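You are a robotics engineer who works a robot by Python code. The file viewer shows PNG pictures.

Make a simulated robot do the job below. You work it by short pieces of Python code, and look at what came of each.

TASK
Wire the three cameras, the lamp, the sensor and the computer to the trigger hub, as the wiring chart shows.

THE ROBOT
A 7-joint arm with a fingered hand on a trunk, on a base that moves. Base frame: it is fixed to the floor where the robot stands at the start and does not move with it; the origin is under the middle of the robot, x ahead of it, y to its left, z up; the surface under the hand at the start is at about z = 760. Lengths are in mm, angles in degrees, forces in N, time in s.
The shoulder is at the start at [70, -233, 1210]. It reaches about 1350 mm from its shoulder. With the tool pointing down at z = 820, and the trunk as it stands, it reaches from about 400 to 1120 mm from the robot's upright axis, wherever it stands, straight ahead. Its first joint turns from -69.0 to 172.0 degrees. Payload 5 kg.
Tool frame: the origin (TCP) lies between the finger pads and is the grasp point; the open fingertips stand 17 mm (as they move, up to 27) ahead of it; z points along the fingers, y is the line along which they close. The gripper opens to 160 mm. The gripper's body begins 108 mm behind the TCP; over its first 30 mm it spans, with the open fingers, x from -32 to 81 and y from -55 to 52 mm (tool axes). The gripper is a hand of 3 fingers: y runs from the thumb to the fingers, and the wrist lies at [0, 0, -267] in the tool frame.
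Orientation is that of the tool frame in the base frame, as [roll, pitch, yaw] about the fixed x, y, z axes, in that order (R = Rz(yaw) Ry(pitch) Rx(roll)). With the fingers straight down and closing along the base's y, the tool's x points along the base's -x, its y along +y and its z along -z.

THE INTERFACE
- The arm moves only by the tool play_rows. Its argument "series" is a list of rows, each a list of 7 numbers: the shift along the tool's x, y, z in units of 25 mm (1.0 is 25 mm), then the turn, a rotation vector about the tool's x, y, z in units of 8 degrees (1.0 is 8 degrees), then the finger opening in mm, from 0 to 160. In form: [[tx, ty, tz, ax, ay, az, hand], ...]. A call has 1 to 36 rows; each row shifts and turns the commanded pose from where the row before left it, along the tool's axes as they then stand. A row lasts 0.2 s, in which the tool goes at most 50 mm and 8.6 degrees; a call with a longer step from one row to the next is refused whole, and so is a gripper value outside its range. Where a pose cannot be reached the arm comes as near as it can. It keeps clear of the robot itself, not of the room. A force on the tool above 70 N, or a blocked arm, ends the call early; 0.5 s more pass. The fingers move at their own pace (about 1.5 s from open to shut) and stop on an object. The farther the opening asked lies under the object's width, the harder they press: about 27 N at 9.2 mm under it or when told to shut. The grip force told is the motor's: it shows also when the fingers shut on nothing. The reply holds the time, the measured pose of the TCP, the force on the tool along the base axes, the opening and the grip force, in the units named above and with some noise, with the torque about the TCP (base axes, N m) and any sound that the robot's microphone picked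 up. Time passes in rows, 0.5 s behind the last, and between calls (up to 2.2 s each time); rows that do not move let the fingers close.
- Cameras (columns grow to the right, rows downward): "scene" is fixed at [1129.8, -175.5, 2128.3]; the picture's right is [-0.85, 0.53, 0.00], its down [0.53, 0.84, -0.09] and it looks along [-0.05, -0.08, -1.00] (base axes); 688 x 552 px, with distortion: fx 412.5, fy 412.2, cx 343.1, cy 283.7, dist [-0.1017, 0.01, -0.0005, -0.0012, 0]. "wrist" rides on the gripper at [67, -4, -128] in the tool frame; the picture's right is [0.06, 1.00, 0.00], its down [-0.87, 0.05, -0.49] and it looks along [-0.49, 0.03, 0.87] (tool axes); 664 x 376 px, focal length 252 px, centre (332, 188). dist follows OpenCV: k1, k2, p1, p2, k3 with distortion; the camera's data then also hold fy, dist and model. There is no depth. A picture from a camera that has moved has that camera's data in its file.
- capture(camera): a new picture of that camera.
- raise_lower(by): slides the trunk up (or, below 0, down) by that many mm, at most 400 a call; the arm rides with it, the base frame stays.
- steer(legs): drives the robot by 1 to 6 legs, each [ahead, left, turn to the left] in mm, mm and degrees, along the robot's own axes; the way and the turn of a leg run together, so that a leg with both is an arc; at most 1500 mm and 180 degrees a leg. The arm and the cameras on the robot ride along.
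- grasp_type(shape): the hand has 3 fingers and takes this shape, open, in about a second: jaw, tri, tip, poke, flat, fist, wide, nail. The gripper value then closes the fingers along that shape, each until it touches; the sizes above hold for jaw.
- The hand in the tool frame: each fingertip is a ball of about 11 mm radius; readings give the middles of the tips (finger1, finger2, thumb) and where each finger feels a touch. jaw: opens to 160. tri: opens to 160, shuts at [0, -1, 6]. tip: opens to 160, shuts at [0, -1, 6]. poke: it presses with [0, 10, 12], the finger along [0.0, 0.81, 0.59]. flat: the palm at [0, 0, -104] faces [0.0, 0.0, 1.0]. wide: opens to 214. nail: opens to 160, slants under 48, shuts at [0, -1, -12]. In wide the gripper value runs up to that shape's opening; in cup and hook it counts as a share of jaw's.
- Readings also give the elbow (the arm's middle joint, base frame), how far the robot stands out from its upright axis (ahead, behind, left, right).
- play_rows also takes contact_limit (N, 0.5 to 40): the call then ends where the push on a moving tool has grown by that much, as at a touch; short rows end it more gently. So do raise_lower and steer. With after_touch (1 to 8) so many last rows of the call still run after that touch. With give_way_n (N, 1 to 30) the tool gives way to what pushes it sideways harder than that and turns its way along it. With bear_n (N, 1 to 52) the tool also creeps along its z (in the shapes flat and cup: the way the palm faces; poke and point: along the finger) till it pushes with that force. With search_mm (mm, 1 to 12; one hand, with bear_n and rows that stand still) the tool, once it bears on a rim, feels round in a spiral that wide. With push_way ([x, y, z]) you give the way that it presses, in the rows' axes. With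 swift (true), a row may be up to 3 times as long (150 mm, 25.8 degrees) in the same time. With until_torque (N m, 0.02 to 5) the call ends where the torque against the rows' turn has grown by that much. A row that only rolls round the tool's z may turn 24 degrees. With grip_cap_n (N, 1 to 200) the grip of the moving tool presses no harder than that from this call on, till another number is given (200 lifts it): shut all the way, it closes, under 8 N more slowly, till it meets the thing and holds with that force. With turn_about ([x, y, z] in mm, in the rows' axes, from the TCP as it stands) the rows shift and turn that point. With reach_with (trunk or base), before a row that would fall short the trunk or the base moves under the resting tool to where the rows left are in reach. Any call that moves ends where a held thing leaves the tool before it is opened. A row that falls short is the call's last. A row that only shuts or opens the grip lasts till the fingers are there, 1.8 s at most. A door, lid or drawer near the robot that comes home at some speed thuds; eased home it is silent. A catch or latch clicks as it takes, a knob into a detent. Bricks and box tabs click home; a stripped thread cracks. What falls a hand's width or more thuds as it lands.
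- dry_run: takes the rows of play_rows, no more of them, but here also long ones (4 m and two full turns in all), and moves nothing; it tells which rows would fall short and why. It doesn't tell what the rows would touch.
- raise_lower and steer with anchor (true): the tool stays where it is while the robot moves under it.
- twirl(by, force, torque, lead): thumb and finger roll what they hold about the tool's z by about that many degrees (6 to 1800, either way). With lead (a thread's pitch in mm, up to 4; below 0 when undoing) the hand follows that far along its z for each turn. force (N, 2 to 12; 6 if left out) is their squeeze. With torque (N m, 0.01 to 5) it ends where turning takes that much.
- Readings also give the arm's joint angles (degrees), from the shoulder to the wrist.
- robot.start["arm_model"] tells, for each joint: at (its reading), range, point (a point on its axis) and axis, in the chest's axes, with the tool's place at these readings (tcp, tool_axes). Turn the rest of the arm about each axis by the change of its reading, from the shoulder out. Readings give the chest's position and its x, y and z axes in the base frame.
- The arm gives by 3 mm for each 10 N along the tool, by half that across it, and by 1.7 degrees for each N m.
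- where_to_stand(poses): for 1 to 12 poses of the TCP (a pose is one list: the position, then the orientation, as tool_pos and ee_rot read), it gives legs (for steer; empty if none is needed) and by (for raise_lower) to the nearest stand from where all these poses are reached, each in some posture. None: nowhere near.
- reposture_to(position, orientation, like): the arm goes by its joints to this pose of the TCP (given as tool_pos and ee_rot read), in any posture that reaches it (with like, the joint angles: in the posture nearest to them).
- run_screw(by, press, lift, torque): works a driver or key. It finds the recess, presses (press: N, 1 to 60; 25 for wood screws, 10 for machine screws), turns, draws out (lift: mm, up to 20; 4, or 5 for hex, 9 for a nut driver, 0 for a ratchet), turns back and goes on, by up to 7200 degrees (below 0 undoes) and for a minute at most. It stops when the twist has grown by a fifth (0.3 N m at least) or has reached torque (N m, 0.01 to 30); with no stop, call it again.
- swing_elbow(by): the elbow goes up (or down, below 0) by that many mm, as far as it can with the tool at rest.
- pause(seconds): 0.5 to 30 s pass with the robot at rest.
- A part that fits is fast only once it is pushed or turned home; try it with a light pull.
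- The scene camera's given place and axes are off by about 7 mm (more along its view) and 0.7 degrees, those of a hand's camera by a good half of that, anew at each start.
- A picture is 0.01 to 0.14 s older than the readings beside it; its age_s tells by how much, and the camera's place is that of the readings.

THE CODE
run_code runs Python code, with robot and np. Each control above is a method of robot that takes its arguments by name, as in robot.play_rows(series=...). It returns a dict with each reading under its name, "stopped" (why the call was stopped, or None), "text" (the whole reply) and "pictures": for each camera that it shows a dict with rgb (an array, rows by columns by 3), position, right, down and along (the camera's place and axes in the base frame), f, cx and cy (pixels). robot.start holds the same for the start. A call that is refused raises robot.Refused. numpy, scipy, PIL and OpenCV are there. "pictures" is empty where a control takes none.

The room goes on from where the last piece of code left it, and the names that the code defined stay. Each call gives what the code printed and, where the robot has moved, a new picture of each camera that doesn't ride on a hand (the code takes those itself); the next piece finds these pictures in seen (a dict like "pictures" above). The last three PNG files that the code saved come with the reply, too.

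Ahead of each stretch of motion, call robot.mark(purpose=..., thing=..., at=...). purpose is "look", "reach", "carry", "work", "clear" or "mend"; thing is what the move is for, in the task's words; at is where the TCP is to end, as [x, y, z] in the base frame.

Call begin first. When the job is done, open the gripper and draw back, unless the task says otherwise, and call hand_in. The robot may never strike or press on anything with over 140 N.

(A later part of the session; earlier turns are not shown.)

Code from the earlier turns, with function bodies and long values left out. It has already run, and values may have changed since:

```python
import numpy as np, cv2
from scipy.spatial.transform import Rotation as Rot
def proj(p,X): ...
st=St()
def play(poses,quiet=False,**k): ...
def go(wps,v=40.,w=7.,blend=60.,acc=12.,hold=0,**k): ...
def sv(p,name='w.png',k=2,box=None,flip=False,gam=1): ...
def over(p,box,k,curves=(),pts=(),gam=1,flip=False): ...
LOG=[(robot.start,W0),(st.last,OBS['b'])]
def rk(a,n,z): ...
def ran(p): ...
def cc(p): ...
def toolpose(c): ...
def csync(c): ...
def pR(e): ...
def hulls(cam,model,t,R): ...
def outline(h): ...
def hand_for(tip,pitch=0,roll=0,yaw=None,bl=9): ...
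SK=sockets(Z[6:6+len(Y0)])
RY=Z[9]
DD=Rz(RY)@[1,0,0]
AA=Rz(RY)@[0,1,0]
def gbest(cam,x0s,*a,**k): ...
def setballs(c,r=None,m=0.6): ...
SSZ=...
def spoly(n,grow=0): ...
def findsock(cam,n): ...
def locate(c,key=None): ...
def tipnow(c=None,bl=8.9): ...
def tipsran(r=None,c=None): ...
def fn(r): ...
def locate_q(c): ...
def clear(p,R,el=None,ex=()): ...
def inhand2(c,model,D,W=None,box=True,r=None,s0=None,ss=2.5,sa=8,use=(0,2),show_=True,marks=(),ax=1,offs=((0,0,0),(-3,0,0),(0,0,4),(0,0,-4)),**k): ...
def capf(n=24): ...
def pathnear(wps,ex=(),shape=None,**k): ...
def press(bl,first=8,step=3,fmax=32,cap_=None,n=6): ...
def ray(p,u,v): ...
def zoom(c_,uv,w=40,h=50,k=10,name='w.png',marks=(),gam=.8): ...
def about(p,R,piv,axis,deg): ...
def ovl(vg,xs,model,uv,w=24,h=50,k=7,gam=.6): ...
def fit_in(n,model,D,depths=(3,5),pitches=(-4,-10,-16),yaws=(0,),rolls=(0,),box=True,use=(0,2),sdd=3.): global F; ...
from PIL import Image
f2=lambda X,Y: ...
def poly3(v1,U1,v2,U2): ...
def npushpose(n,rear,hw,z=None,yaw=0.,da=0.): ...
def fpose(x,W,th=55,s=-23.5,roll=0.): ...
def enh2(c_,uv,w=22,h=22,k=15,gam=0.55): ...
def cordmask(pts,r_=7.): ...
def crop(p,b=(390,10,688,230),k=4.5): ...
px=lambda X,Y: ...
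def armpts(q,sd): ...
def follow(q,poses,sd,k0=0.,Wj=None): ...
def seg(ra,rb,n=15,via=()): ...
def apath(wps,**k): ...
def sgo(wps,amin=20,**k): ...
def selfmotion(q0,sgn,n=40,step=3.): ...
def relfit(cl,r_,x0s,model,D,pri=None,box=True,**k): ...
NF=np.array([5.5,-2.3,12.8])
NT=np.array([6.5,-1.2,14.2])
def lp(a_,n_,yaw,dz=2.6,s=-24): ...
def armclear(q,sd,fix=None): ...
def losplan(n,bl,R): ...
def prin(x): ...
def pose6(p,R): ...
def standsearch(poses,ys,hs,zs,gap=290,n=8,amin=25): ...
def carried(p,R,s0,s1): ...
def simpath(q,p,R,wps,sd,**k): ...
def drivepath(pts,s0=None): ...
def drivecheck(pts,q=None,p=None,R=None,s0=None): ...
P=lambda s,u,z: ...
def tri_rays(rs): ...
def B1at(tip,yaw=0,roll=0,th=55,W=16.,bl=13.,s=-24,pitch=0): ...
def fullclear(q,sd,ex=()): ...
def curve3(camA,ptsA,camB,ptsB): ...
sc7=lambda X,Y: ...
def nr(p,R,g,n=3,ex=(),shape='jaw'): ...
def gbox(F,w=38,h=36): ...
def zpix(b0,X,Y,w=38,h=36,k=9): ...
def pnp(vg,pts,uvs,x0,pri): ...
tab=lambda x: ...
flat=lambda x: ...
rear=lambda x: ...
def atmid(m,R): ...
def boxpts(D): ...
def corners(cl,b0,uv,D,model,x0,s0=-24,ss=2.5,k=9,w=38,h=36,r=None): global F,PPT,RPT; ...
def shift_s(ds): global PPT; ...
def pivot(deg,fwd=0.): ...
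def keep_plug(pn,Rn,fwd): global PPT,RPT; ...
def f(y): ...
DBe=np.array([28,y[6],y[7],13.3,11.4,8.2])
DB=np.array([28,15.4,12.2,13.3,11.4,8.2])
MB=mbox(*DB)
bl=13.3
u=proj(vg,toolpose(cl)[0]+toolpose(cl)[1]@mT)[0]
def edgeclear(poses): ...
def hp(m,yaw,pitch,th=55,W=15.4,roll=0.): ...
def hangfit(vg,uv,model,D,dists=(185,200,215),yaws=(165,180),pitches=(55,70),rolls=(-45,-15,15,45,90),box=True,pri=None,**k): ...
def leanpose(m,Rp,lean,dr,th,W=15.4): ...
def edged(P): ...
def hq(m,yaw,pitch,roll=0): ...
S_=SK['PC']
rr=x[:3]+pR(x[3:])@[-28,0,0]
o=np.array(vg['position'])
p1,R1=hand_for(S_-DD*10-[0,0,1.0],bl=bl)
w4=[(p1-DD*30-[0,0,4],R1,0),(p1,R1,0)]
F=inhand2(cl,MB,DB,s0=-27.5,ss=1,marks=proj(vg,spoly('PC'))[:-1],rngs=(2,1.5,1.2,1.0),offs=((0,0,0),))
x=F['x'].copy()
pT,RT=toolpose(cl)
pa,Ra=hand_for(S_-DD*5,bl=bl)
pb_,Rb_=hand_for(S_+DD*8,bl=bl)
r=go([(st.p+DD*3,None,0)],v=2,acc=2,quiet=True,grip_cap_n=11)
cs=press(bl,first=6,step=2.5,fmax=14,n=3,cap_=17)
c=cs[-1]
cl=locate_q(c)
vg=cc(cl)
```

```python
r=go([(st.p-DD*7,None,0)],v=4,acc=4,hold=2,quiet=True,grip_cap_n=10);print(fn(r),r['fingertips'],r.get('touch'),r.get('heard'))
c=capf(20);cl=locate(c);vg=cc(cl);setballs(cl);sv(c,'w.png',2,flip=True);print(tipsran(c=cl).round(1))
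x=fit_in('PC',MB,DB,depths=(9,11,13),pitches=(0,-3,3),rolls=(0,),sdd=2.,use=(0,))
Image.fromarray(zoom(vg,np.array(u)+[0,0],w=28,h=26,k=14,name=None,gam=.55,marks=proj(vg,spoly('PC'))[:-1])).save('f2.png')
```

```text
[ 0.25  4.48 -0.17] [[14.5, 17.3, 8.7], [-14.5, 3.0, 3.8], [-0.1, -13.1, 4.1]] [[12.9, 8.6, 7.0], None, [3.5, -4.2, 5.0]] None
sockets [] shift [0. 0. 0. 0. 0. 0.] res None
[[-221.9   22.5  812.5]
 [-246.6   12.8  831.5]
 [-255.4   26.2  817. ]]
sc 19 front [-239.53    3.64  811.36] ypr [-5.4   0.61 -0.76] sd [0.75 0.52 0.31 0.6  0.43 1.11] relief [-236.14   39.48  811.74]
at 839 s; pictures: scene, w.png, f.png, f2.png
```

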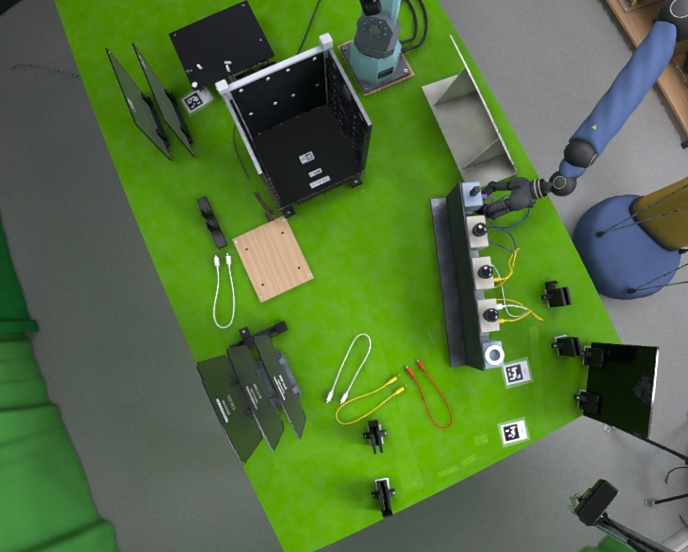

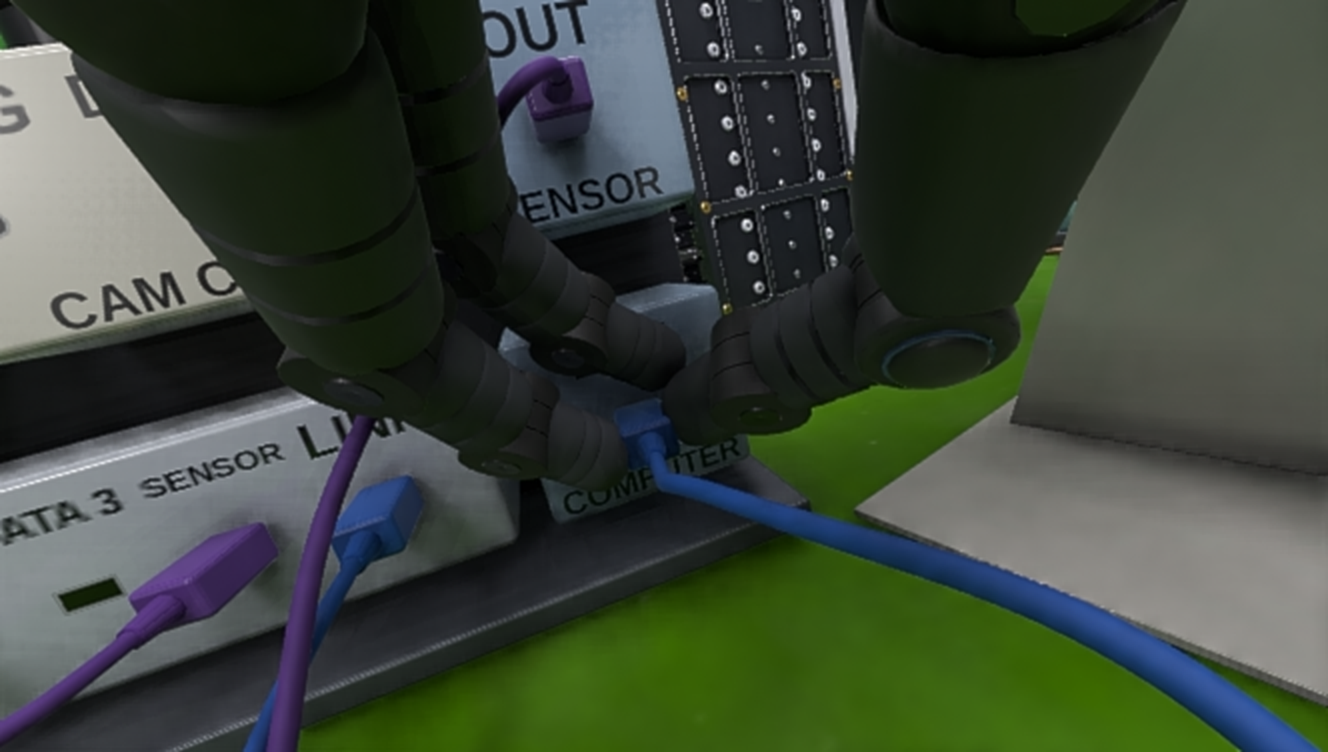

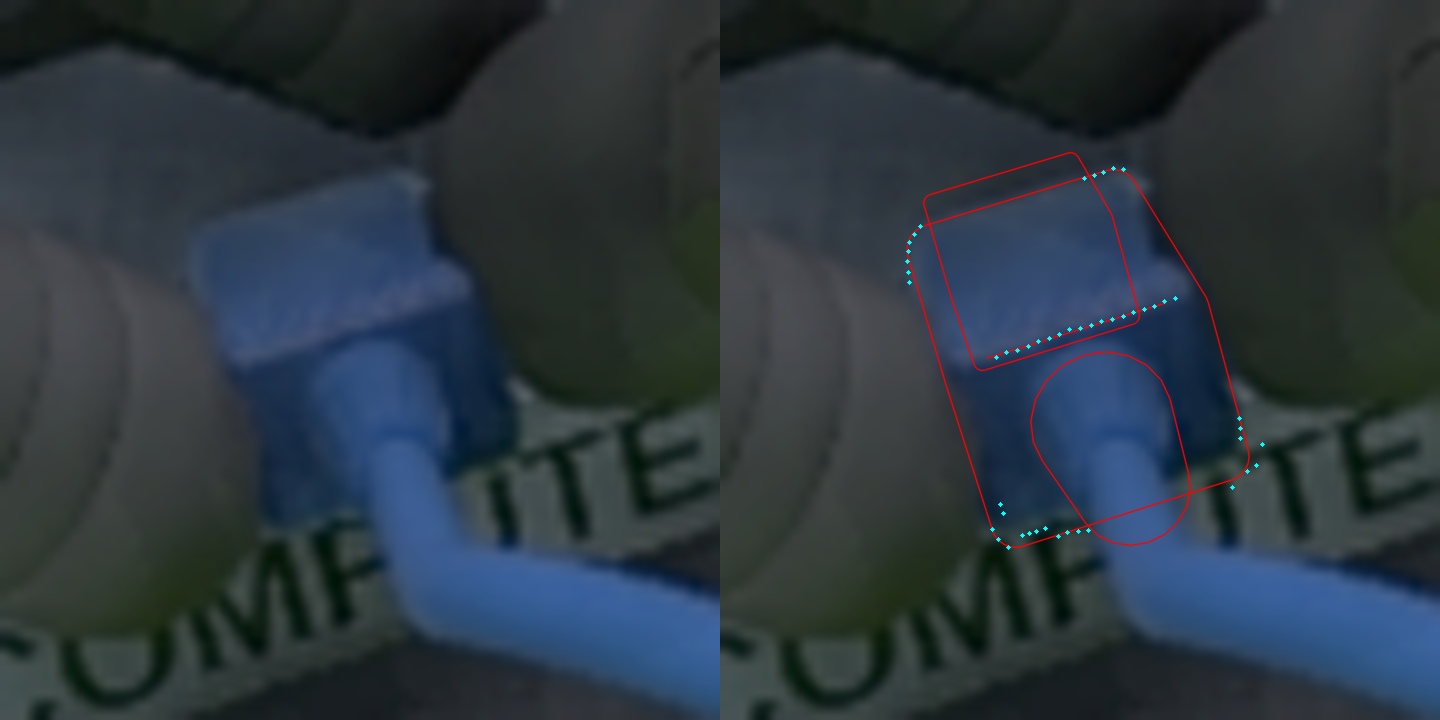

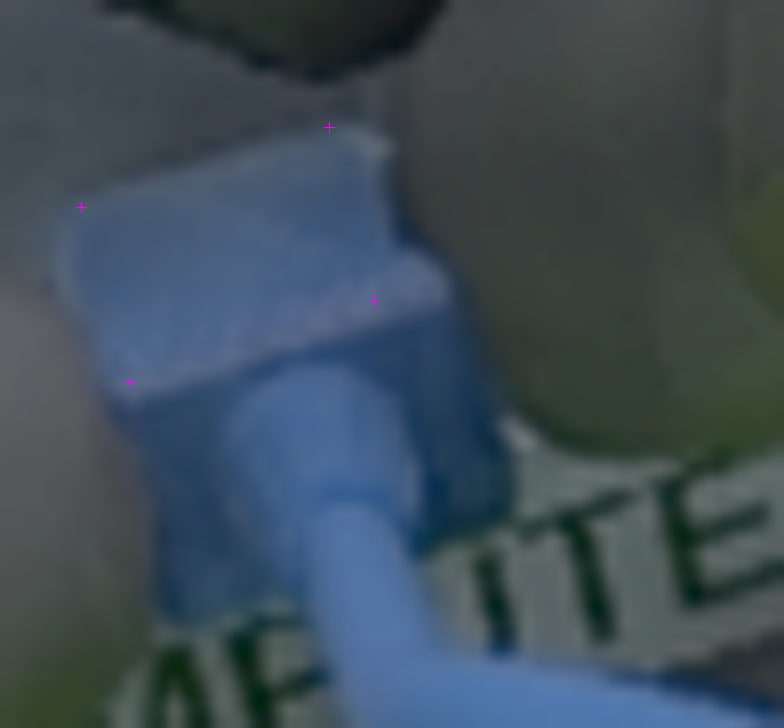

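```python
t=np.array(st.last['fingertips']);mT=(t[0]+t[2])/2;m=st.p+st.R@mT
p,R=about(st.p,st.R,m,DD,6);p=p-AA*2.9-DD*5.7-[0,0,2.6]
r=play([(st.p-DD*2,st.R,17.),(p,R,17.),(p,R,17.)],quiet=True);print(r['stopped'],fn(r),r.get('touch'))
r=play([(p,R,0.)]*2,quiet=True,grip_cap_n=16);print(r['stopped'],fn(r),r['finger_force'],r['fingertips'],r.get('touch'))
c=capf(20);cl=locate(c);vg=cc(cl);setballs(cl);print(tipsran(c=cl).round(1))
x=fit_in('PC',MB,DB,depths=(9,11,13),pitches=(0,-3,3),rolls=(0,),sdd=2.,use=(0,))
```

```text
None [ 0.9   1.34 -0.3 ] None
None [0.4  0.78 0.31] 10.9 [[15.2, 18.7, 7.3], [-15.4, 5.9, 7.3], [-0.3, -16.9, 5.1]] [None, [-9.1, 3.9, 19.3], None]
sockets [] shift [0. 0. 0. 0. 0. 0.] res None
[[-223.1   30.2  814.7]
 [-248.9   15.3  829.2]
 [-261.8   33.   812.8]]
sc 15 front [-240.88    2.26  811.56] ypr [ 3.83 -6.88  3.1 ] sd [0.74 0.41 0.38 0.8  1.04 1.95] relief [-243.27   37.92  807.25]
at 842 s; pictures: scene, f.png
```

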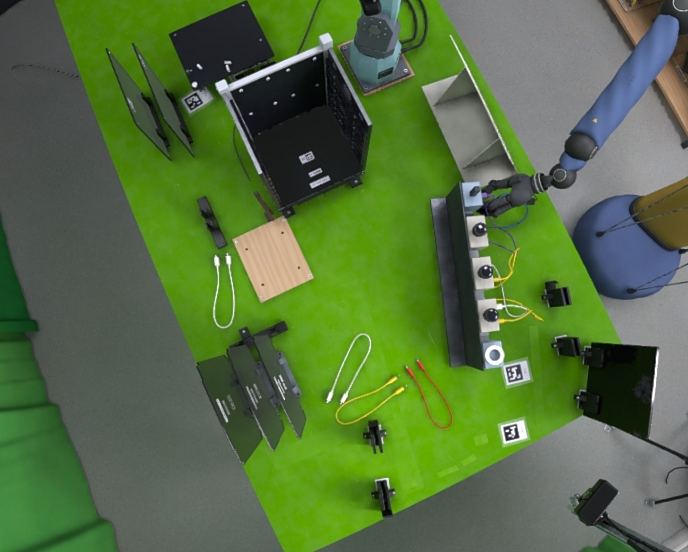

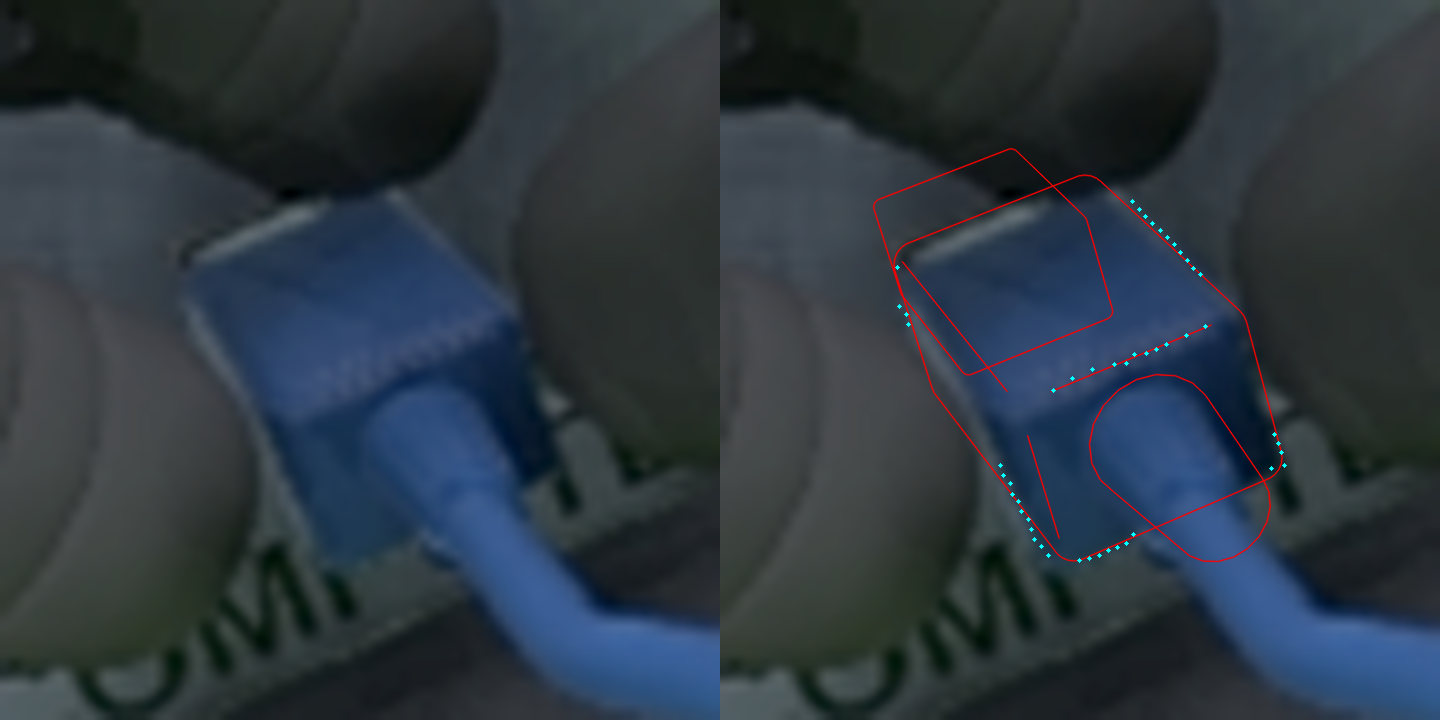

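```python
r=robot.pause(seconds=0.5);st.last=r;print(fn(r),r['finger_force'],r['fingertips'],r.get('touch'))
c=capf(20);vg=cc(c);sv(c,'w.png',2,flip=True)
for n_ in('H_D3','C_TRIG','C_DATA'): print(n_,proj(vg,SK[n_]),findsock(vg,n_))
cl=locate(c);print(tipsran(c=cl).round(1))
Image.fromarray(zoom(vg,np.array(u)+[0,-2],w=30,h=28,k=13,name=None,gam=.55,marks=proj(vg,spoly('PC'))[:-1])).save('f.png')
```

```text
[-0.06  0.06  0.53] 7.3 [[15.5, 18.5, 5.8], [-15.0, 1.1, 4.3], [-0.1, -12.1, 4.8]] [[10.5, 11.0, 6.1], None, [3.7, -3.6, 4.7]]
H_D3 [[604.47  63.01]] None
C_TRIG [[675.14 233.08]] None
C_DATA [[577.99 262.8 ]] None
sockets [] shift [0. 0. 0. 0. 0. 0.] res None
[[-223.4   30.8  813.1]
 [-253.3   18.4  826.9]
 [-257.8   31.2  812.3]]
at 842 s; pictures: scene, w.png, f.png
```

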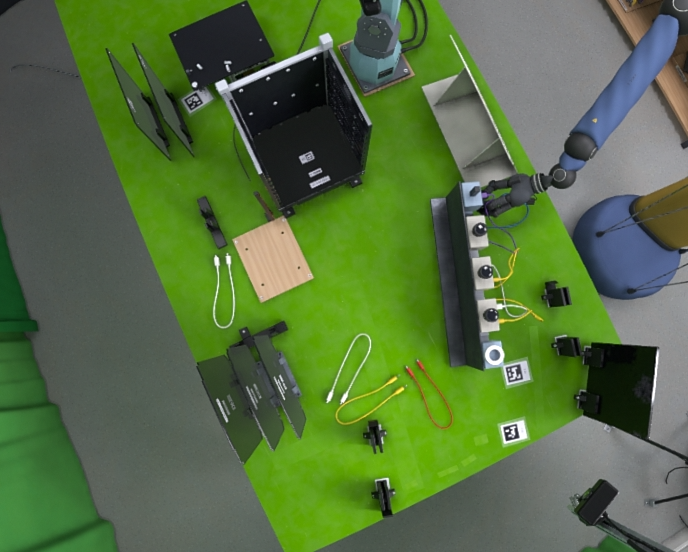

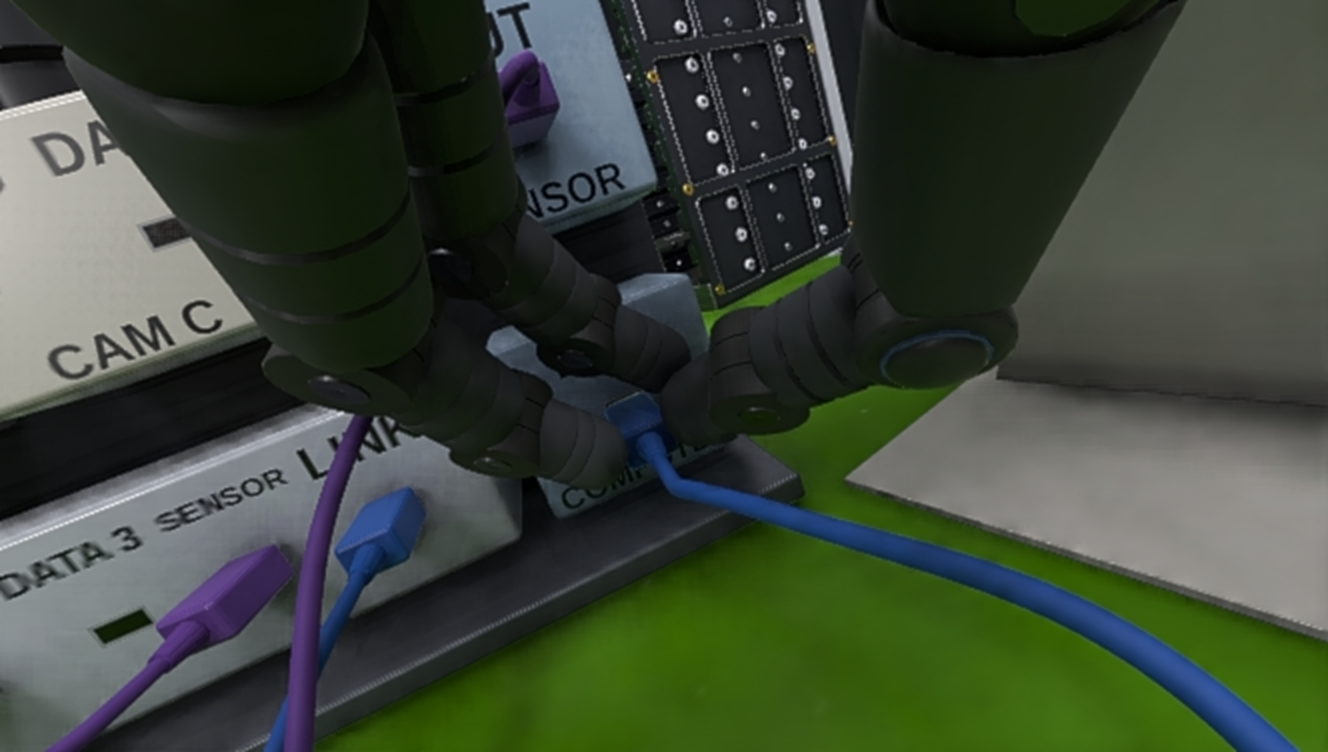

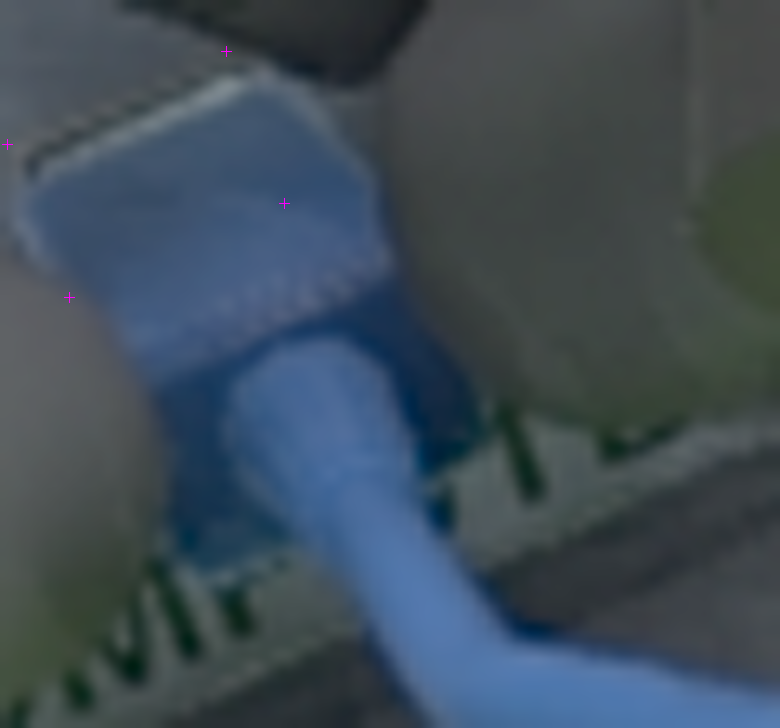

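```python
uu_=np.array(u)+[0,-2];b0=(int(uu_[0]-30),int(uu_[1]-28));Z=lambda X,Y:zpix(b0,X,Y,w=30,h=28,k=13)
def shiftcam(c,X,uv):
    """move the camera across its view so that X is seen at uv"""
    v=cc(c);o,d=ray(v,*uv);e=(X-o)-d*((X-o)@d);q=dict(c);q['position']=np.array(c['position'])+e;print('cam shift',(e@AA).round(2),(-e@DD).round(2),e[2].round(2));return q
SP=np.array(spoly('PC'))[:-1];tl=SP[np.argmax(SP@AA+SP[:,2])]
cl=shiftcam(c,tl,Z(26,163));vg=cc(cl);setballs(cl)
x=corners(cl,b0,dict(TL=(160,388),TR=(392,268),BR=(490,440),BL=(205,577),FL=(18,212),FR=(272,68)),DBe,MB,np.r_[S_-DD*4,RY,-4,0],s0=-25.5,ss=1.5,k=13,w=30,h=28)
x=fit_in('PC',MB,DB,depths=(7,9),pitches=(-2,-5),rolls=(0,),sdd=2.,use=(0,));print(tipsran(c=cl).round(1))
```

```text
cam shift 0.51 -0.4 1.2
res 6.15 [-240.39   -1.24  809.35] [-0.45 -4.11 -2.86]
balls [[-31.3, 16.9, 8.0], [-17.8, -13.5, 19.4], [-31.5, -17.4, 5.5]]
sc 14 front [-239.81    1.82  811.12] ypr [-2.21 -6.86 -1.52] sd [0.74 0.47 0.29 0.7  0.58 1.25] relief [-238.43   37.54  806.82]
[[-222.9   30.4  814.3]
 [-252.8   18.   828.1]
 [-257.2   30.8  813.5]]
at 842 s; pictures: f.png
```

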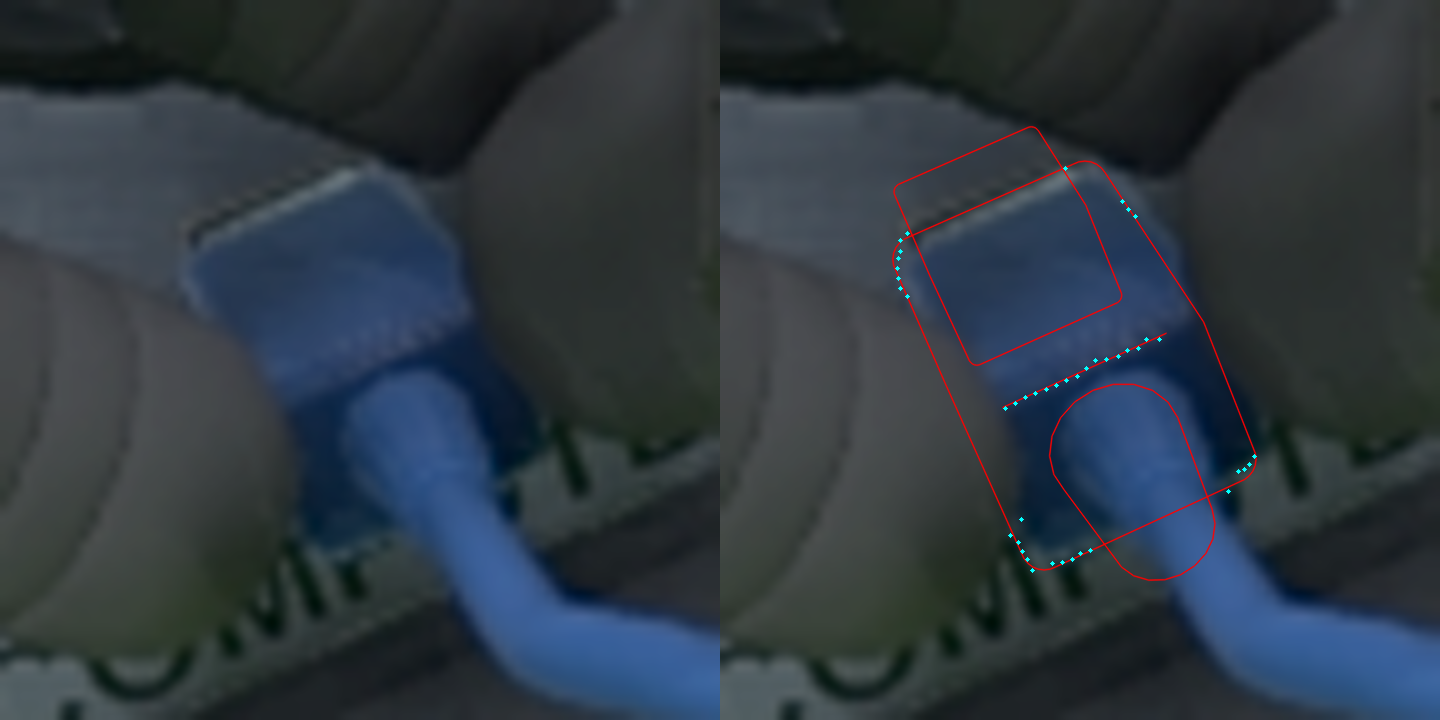

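```python
import inspect
c=capf(12);sv(c,'w.png',k=2,flip=True)
print(st.last['text'])
print(tipsran(c=c).round(1), ran(S_))
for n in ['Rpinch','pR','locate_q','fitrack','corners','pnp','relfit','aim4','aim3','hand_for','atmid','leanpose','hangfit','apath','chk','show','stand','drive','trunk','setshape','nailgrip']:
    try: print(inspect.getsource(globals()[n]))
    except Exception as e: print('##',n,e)
```

```text
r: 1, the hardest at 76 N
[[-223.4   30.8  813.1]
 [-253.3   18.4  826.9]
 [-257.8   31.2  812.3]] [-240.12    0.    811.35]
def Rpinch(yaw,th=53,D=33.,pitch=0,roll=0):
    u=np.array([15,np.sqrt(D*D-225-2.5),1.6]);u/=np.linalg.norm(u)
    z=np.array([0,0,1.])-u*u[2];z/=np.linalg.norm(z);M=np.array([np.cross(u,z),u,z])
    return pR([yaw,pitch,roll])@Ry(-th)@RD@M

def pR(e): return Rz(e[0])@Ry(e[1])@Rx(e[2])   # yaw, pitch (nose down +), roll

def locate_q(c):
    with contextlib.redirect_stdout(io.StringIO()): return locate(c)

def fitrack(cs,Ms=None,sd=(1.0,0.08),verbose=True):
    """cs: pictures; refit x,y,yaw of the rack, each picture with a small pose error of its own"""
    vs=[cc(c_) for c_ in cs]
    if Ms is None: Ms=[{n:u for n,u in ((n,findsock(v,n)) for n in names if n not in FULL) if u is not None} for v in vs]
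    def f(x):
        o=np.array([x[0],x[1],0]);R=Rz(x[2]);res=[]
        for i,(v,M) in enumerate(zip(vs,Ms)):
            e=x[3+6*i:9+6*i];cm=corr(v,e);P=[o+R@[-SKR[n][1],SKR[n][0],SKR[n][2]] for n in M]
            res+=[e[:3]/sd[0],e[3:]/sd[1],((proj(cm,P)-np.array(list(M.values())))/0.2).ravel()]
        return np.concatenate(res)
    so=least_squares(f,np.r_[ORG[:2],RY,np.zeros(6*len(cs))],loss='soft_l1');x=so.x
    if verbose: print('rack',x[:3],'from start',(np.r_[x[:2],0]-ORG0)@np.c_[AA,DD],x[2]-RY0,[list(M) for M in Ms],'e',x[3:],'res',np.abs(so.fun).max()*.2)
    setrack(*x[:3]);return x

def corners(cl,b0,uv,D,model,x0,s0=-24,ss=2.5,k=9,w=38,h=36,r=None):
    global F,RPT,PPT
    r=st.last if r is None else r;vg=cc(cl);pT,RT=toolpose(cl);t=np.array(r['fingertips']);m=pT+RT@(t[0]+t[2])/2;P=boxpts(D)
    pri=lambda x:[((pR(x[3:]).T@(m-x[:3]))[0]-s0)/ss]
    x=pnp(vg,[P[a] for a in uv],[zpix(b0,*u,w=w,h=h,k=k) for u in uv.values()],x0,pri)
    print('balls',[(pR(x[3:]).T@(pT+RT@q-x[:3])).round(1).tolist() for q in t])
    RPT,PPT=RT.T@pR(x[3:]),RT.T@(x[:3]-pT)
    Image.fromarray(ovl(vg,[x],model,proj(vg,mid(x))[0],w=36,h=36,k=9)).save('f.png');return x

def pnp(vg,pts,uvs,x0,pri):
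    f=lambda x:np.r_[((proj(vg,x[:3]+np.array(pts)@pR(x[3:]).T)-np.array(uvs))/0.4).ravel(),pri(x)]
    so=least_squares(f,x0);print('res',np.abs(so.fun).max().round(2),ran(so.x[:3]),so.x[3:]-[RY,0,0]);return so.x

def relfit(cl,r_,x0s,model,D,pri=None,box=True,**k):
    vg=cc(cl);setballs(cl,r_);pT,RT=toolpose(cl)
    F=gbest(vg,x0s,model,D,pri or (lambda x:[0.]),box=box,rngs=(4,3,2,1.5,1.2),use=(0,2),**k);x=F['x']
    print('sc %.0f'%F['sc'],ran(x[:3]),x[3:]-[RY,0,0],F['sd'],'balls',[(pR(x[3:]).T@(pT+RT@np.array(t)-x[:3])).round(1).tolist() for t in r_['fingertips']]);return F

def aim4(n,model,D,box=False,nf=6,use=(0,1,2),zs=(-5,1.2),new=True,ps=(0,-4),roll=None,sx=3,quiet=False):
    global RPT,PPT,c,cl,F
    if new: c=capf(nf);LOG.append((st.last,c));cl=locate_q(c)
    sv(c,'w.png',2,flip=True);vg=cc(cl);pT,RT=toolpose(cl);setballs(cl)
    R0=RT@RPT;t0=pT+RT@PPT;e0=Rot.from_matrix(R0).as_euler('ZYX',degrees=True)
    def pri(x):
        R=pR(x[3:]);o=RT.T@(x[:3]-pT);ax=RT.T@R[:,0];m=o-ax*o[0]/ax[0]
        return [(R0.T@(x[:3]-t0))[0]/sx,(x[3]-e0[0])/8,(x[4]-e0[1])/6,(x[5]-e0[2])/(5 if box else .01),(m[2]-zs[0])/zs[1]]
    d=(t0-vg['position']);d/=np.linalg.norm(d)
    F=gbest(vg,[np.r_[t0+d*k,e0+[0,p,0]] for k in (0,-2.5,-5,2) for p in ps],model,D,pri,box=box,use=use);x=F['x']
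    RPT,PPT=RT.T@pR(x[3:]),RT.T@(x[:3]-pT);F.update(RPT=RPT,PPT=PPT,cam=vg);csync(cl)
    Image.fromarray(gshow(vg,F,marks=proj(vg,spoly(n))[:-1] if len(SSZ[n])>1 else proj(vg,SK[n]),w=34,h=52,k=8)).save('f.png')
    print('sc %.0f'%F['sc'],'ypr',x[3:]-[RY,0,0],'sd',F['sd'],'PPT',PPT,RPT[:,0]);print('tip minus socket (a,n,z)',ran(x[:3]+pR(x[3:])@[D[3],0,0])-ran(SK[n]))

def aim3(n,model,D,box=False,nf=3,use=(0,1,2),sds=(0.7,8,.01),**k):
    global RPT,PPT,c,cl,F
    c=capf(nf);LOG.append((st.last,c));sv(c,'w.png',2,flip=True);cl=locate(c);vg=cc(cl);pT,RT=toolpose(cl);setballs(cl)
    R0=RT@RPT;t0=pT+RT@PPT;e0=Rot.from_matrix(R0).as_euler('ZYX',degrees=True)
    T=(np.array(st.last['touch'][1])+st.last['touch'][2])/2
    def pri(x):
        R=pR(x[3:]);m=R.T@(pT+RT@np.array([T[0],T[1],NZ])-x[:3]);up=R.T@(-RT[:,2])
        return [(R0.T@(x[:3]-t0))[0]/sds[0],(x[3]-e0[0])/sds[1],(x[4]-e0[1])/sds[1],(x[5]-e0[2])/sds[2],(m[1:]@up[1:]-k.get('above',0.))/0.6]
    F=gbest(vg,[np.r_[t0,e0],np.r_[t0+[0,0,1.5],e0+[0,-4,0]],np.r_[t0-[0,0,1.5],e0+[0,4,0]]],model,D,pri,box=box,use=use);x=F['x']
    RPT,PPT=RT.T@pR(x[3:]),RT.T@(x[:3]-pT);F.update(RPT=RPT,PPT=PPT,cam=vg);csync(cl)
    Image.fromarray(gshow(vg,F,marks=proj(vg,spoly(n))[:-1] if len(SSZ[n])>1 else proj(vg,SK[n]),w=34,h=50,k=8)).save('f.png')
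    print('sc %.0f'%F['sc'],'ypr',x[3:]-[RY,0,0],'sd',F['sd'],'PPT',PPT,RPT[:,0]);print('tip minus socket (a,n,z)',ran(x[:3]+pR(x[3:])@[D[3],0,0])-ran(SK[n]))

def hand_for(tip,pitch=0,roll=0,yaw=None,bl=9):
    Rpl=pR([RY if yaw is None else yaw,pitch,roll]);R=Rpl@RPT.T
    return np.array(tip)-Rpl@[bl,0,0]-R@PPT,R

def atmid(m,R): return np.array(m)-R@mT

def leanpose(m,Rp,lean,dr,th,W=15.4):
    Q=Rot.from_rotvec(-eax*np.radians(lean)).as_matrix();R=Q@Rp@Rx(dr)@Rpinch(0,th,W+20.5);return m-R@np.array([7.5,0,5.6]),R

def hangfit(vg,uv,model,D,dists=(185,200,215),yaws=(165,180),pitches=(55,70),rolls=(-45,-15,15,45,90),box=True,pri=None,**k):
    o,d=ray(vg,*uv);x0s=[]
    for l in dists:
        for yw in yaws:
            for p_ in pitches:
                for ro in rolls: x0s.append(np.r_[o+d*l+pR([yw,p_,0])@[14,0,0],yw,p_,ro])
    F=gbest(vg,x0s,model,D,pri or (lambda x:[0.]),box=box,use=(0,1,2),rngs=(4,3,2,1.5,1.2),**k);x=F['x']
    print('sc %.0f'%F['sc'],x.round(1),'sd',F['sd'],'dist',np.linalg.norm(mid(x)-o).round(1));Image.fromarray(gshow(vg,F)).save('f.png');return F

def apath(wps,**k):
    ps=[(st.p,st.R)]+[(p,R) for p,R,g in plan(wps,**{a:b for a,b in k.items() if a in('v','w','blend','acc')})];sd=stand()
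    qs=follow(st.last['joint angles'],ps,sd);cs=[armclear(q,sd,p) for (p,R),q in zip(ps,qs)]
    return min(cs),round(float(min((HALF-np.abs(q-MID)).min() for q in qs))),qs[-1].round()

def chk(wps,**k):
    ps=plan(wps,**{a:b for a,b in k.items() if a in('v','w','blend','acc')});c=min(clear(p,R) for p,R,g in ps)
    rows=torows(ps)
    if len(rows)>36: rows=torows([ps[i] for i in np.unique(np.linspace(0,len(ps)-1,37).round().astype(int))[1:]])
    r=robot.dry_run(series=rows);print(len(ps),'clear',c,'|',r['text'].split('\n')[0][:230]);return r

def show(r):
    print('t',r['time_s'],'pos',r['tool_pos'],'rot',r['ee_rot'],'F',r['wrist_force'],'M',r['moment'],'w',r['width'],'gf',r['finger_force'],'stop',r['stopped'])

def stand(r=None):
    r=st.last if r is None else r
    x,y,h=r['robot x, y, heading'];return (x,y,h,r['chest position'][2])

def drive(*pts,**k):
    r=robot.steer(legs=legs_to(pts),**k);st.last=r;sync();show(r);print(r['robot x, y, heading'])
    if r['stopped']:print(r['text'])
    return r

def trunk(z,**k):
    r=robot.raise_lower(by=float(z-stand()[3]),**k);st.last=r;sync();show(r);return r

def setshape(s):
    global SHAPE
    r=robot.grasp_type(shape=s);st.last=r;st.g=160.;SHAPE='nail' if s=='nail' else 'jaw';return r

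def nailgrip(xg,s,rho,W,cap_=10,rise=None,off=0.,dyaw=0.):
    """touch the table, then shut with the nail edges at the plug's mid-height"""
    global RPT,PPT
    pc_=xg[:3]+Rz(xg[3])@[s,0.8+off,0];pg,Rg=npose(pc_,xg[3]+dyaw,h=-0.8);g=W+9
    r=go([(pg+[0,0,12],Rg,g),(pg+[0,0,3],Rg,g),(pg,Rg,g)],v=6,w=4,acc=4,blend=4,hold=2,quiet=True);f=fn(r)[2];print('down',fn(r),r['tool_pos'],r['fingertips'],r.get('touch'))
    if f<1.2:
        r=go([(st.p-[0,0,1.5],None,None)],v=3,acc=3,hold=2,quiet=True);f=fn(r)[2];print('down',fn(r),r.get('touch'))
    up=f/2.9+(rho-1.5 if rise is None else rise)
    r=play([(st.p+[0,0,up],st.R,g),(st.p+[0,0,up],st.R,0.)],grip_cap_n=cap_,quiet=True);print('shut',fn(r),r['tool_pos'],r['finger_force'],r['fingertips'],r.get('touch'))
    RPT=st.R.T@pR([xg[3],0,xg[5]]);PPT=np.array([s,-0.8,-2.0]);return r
at 842 s; pictures: w.png
```

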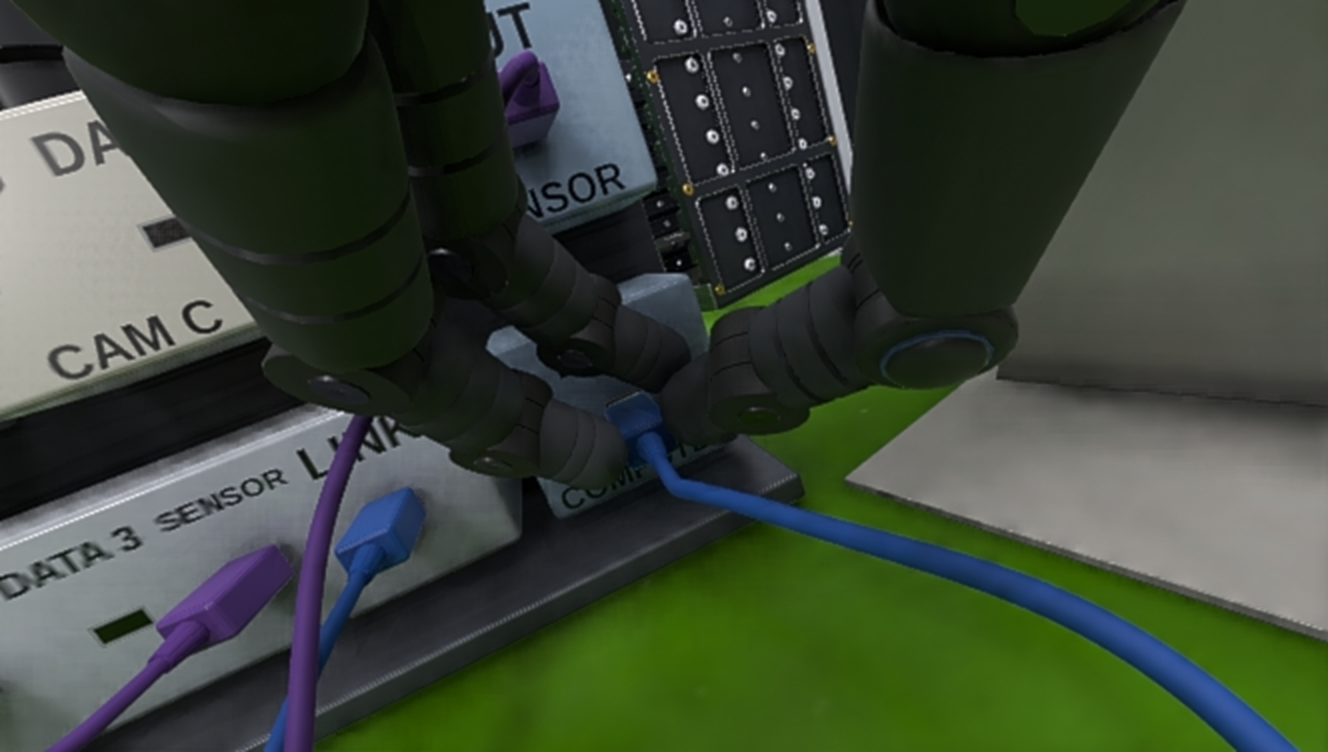

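```python
print(st.last['text'])
cl=locate_q(c)
print(tipsran(c=cl).round(1), ran(S_), ran(st.p), ran(toolpose(cl)[0]), st.g)
zoom(c,(664-320,376-215),w=40,h=36,k=12,name='w.png',gam=.6)
print(DB, SSZ['PC'])
print(pR([RY,0,0]).T@st.R)
```

```text
time_s: 842.1
tool_pos: [537.1, -269.5, 820.9]
ee_rot: [151.6, 39.0, 115.6]
wrist_force: [-0.5, 0.4, 0.0]
mean force: [-0.08, -0.03, 0.53]
moment: [-0.04, -0.03, 0.01]
width: 3.8
finger_force: 7.3
shape: jaw
fingertips: [[15.5, 18.5, 5.8], [-15.0, 1.1, 4.3], [-0.1, -12.1, 4.8]]
touch: [[10.5, 11.0, 6.1], -, [3.7, -3.6, 4.7]]
joint angles: [4.3, 63.7, -33.4, 87.0, -6.5, -43.9, 35.8]
elbow: [-56.8, -368.6, 1266.8]
trunk travel left (down, up): [-922.0, 18.0]
robot x, y, heading: [-356.6, 301.4, 14.9]
stands out: [758.0, 280.0, 280.0, 824.0]
chest position: [-354.1, 294.2, 1530.5]
chest axes: [[0.9668, 0.2555, -0.0024], [-0.2555, 0.9668, 0.0062], [0.0039, -0.0054, 1.0]]
stops so far: 1, the hardest at 76 N
[[-223.4   30.8  813.1]
 [-253.3   18.4  826.9]
 [-257.8   31.2  812.3]] [-240.12    0.    811.35] [-247.52   31.8   820.99] [-247.25   31.09  819.97] 0.0
[28.  15.4 12.2 13.3 11.4  8.2] (12.6, 9.2)
[[-0.61  0.3   0.74]
 [ 0.48  0.88  0.04]
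 [-0.63  0.38 -0.68]]
at 842 s; pictures: w.png
```

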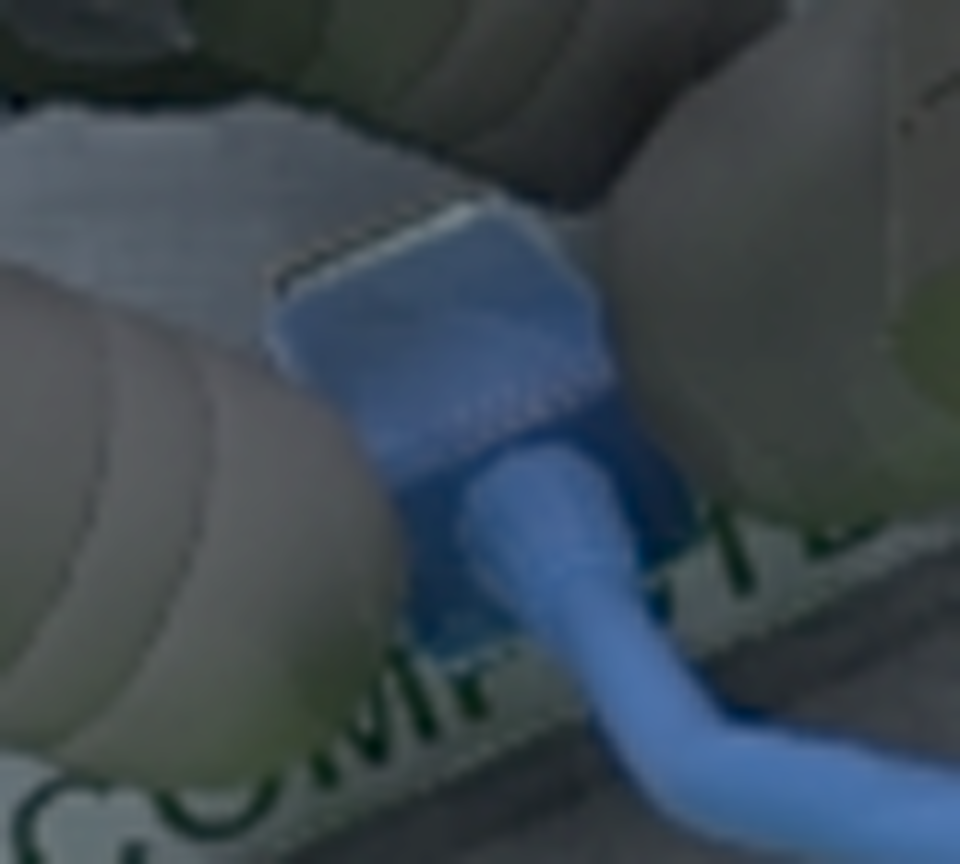

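```python
vg=cc(cl);print(ran(vg['position']))
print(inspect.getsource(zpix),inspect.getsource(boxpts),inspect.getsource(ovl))
b0=(664-320,376-215)
uv={'ftl':(272,305),'ftr':(492,208),'rtr':(612,380),'rbr':(700,548),'rbl':(432,664),'rtl':(385,490)}
print(boxpts(DB))
```

```text
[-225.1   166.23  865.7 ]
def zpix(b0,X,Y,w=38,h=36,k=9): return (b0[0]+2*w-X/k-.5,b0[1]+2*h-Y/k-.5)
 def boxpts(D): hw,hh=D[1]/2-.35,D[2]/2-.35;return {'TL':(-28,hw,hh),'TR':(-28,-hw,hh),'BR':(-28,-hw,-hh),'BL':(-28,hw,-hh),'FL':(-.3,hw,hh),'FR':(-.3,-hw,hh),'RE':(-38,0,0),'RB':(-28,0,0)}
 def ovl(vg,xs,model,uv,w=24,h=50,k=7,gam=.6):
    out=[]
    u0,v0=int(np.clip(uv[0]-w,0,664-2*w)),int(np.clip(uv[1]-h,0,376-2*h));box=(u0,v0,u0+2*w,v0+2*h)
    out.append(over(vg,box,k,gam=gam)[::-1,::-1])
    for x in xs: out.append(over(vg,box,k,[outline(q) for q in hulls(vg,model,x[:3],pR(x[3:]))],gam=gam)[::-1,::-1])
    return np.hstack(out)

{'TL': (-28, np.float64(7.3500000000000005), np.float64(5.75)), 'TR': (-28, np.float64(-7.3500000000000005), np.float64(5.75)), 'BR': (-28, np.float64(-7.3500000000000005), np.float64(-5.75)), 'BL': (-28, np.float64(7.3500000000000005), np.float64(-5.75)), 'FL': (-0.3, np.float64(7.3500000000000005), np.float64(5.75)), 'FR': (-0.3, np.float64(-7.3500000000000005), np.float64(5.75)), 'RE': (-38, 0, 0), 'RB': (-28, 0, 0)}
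at 842 s; pictures: none, as the robot has not moved
```

```python
b0_=(664-320-40,376-215-36)
P=boxpts(DB)
uv={'FL':(272,308),'FR':(495,208),'TR':(612,378),'BR':(700,548),'BL':(432,662)}
for sdd in (0.3,1.0):
  def pri(x):
    R=pR(x[3:]);t=ran(x[:3]+R@[13.3,0,0])-ran(S_);return [t[0]/sdd,t[2]/sdd]
  x=pnp(vg,[P[a] for a in uv],[zpix(b0_,*u,w=40,h=36,k=12) for u in uv.values()],np.r_[S_-DD*6,RY,-4,0],pri)
  pT,RT=toolpose(cl)
  print('balls',[(pR(x[3:]).T@(pT+RT@np.array(q)-x[:3])).round(1).tolist() for q in st.last['fingertips']],'rear',ran(x[:3]+pR(x[3:])@[-28,0,0]))
im=over(vg,(b0_[0],b0_[1],b0_[0]+80,b0_[1]+72),12,[outline(q) for q in hulls(vg,MB,x[:3],pR(x[3:]))],proj(vg,spoly('PC'))[:-1],gam=.6)[::-1,::-1]
Image.fromarray(im).save('f.png')
```

```text
res 4.23 [-240.3     1.71  809.39] [-1.52 -4.06 -1.38]
balls [[-29.2, 16.0, 6.2], [-15.1, -13.9, 18.3], [-28.7, -18.3, 4.5]] rear [-239.56   29.63  807.4 ]
res 3.62 [-241.21   -5.02  806.72] [-1.81 -4.38 -1.69]
balls [[-35.8, 16.4, 9.6], [-21.4, -13.4, 21.5], [-35.2, -17.9, 7.7]] rear [-240.33   22.89  804.59]
at 842 s; pictures: f.png
```

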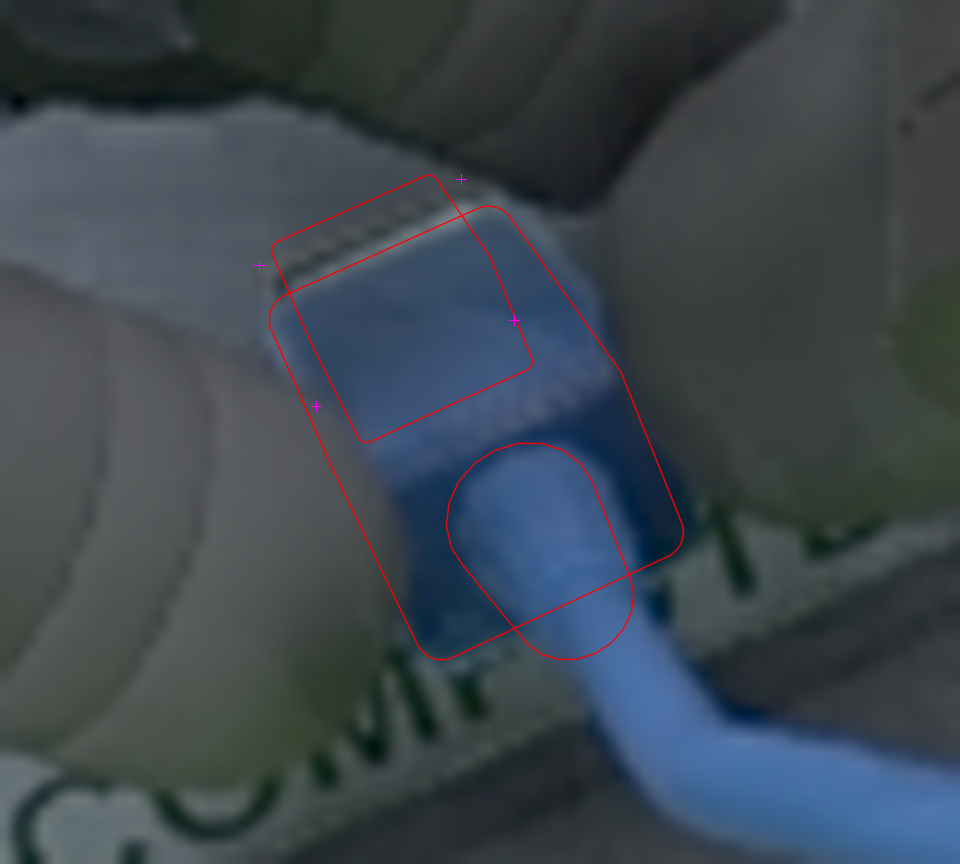

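```python
xq=np.r_[rk(-240.4,6.0,810.3),RY-1.0,-3.5,0]
pq,Rq=fpose(xq,15.4,52.5,-25.0)
off=st.p-toolpose(cl)[0]
print('off',off,ran(pq),np.degrees(Rot.from_matrix(st.R.T@Rq).as_rotvec()),clear(pq,Rq),NF,NT)
for nm,t in (('f1',[15,21.2,6]),('f2',[-15,21.2,6]),('th',[0,-21.2,5]),('f2shut',[-15,1,4.3])):print(nm,ran(pq+Rq@t).round(1),ran(pq+Rq@(t+(NT if nm=='th' else NF))).round(1))
print(ran(st.p+st.R@(np.array([-15,1,4.3])+NF)))
```

```text
off [-0.76  0.07  1.02] [-243.33   31.72  817.47] [-3.54 -7.86 -3.7 ] (40, 'chart') [ 5.5 -2.3 12.8] [ 6.5 -1.2 14.2]
f1 [-217.6   29.9  810.8] [-216.9   22.6  798.7]
f2 [-230.4   14.4  833.1] [-229.7    7.2  821. ]
th [-262.3   32.2  806.8] [-260.2   24.   793.6]
f2shut [-248.7   20.2  826.6] [-248.1   12.9  814.5]
[-252.58   13.85  814.96]
at 842 s; pictures: none, as the robot has not moved
```

```python
robot.mark(purpose='mend',thing='blue lead, plug in COMPUTER LINK',at=[float(v) for v in pq])
p1=st.p+st.R@[0,2.5,0]
r=play([(p1,st.R,22.)],quiet=True);print(fn(r),r['fingertips'],r.get('touch'),r['stopped'])
r=go([(pq+off*0.5,Rq,22.)],v=4,w=3,acc=3,hold=2,quiet=True);print(fn(r),r['fingertips'],r.get('touch'),r['stopped'])
c=capf(6);cl=locate_q(c);print(tipsran(c=cl).round(1));zoom(c,(664-320,376-215),w=40,h=36,k=12,name='w.png',gam=.6);
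```

```text
[-0.54 -0.49 -0.5 ] [[14.9, 22.1, 6.9], [-14.9, 23.9, 6.1], [0.5, -23.1, 4.6]] None None
[ 0.33 -0.05  0.67] [[14.9, 22.1, 6.9], [-14.5, 22.1, 6.0], [0.5, -23.1, 4.6]] None None
[[-216.8   30.4  812.2]
 [-229.4   15.8  834.5]
 [-263.9   34.7  807.5]]
at 844 s; pictures: scene, w.png
```

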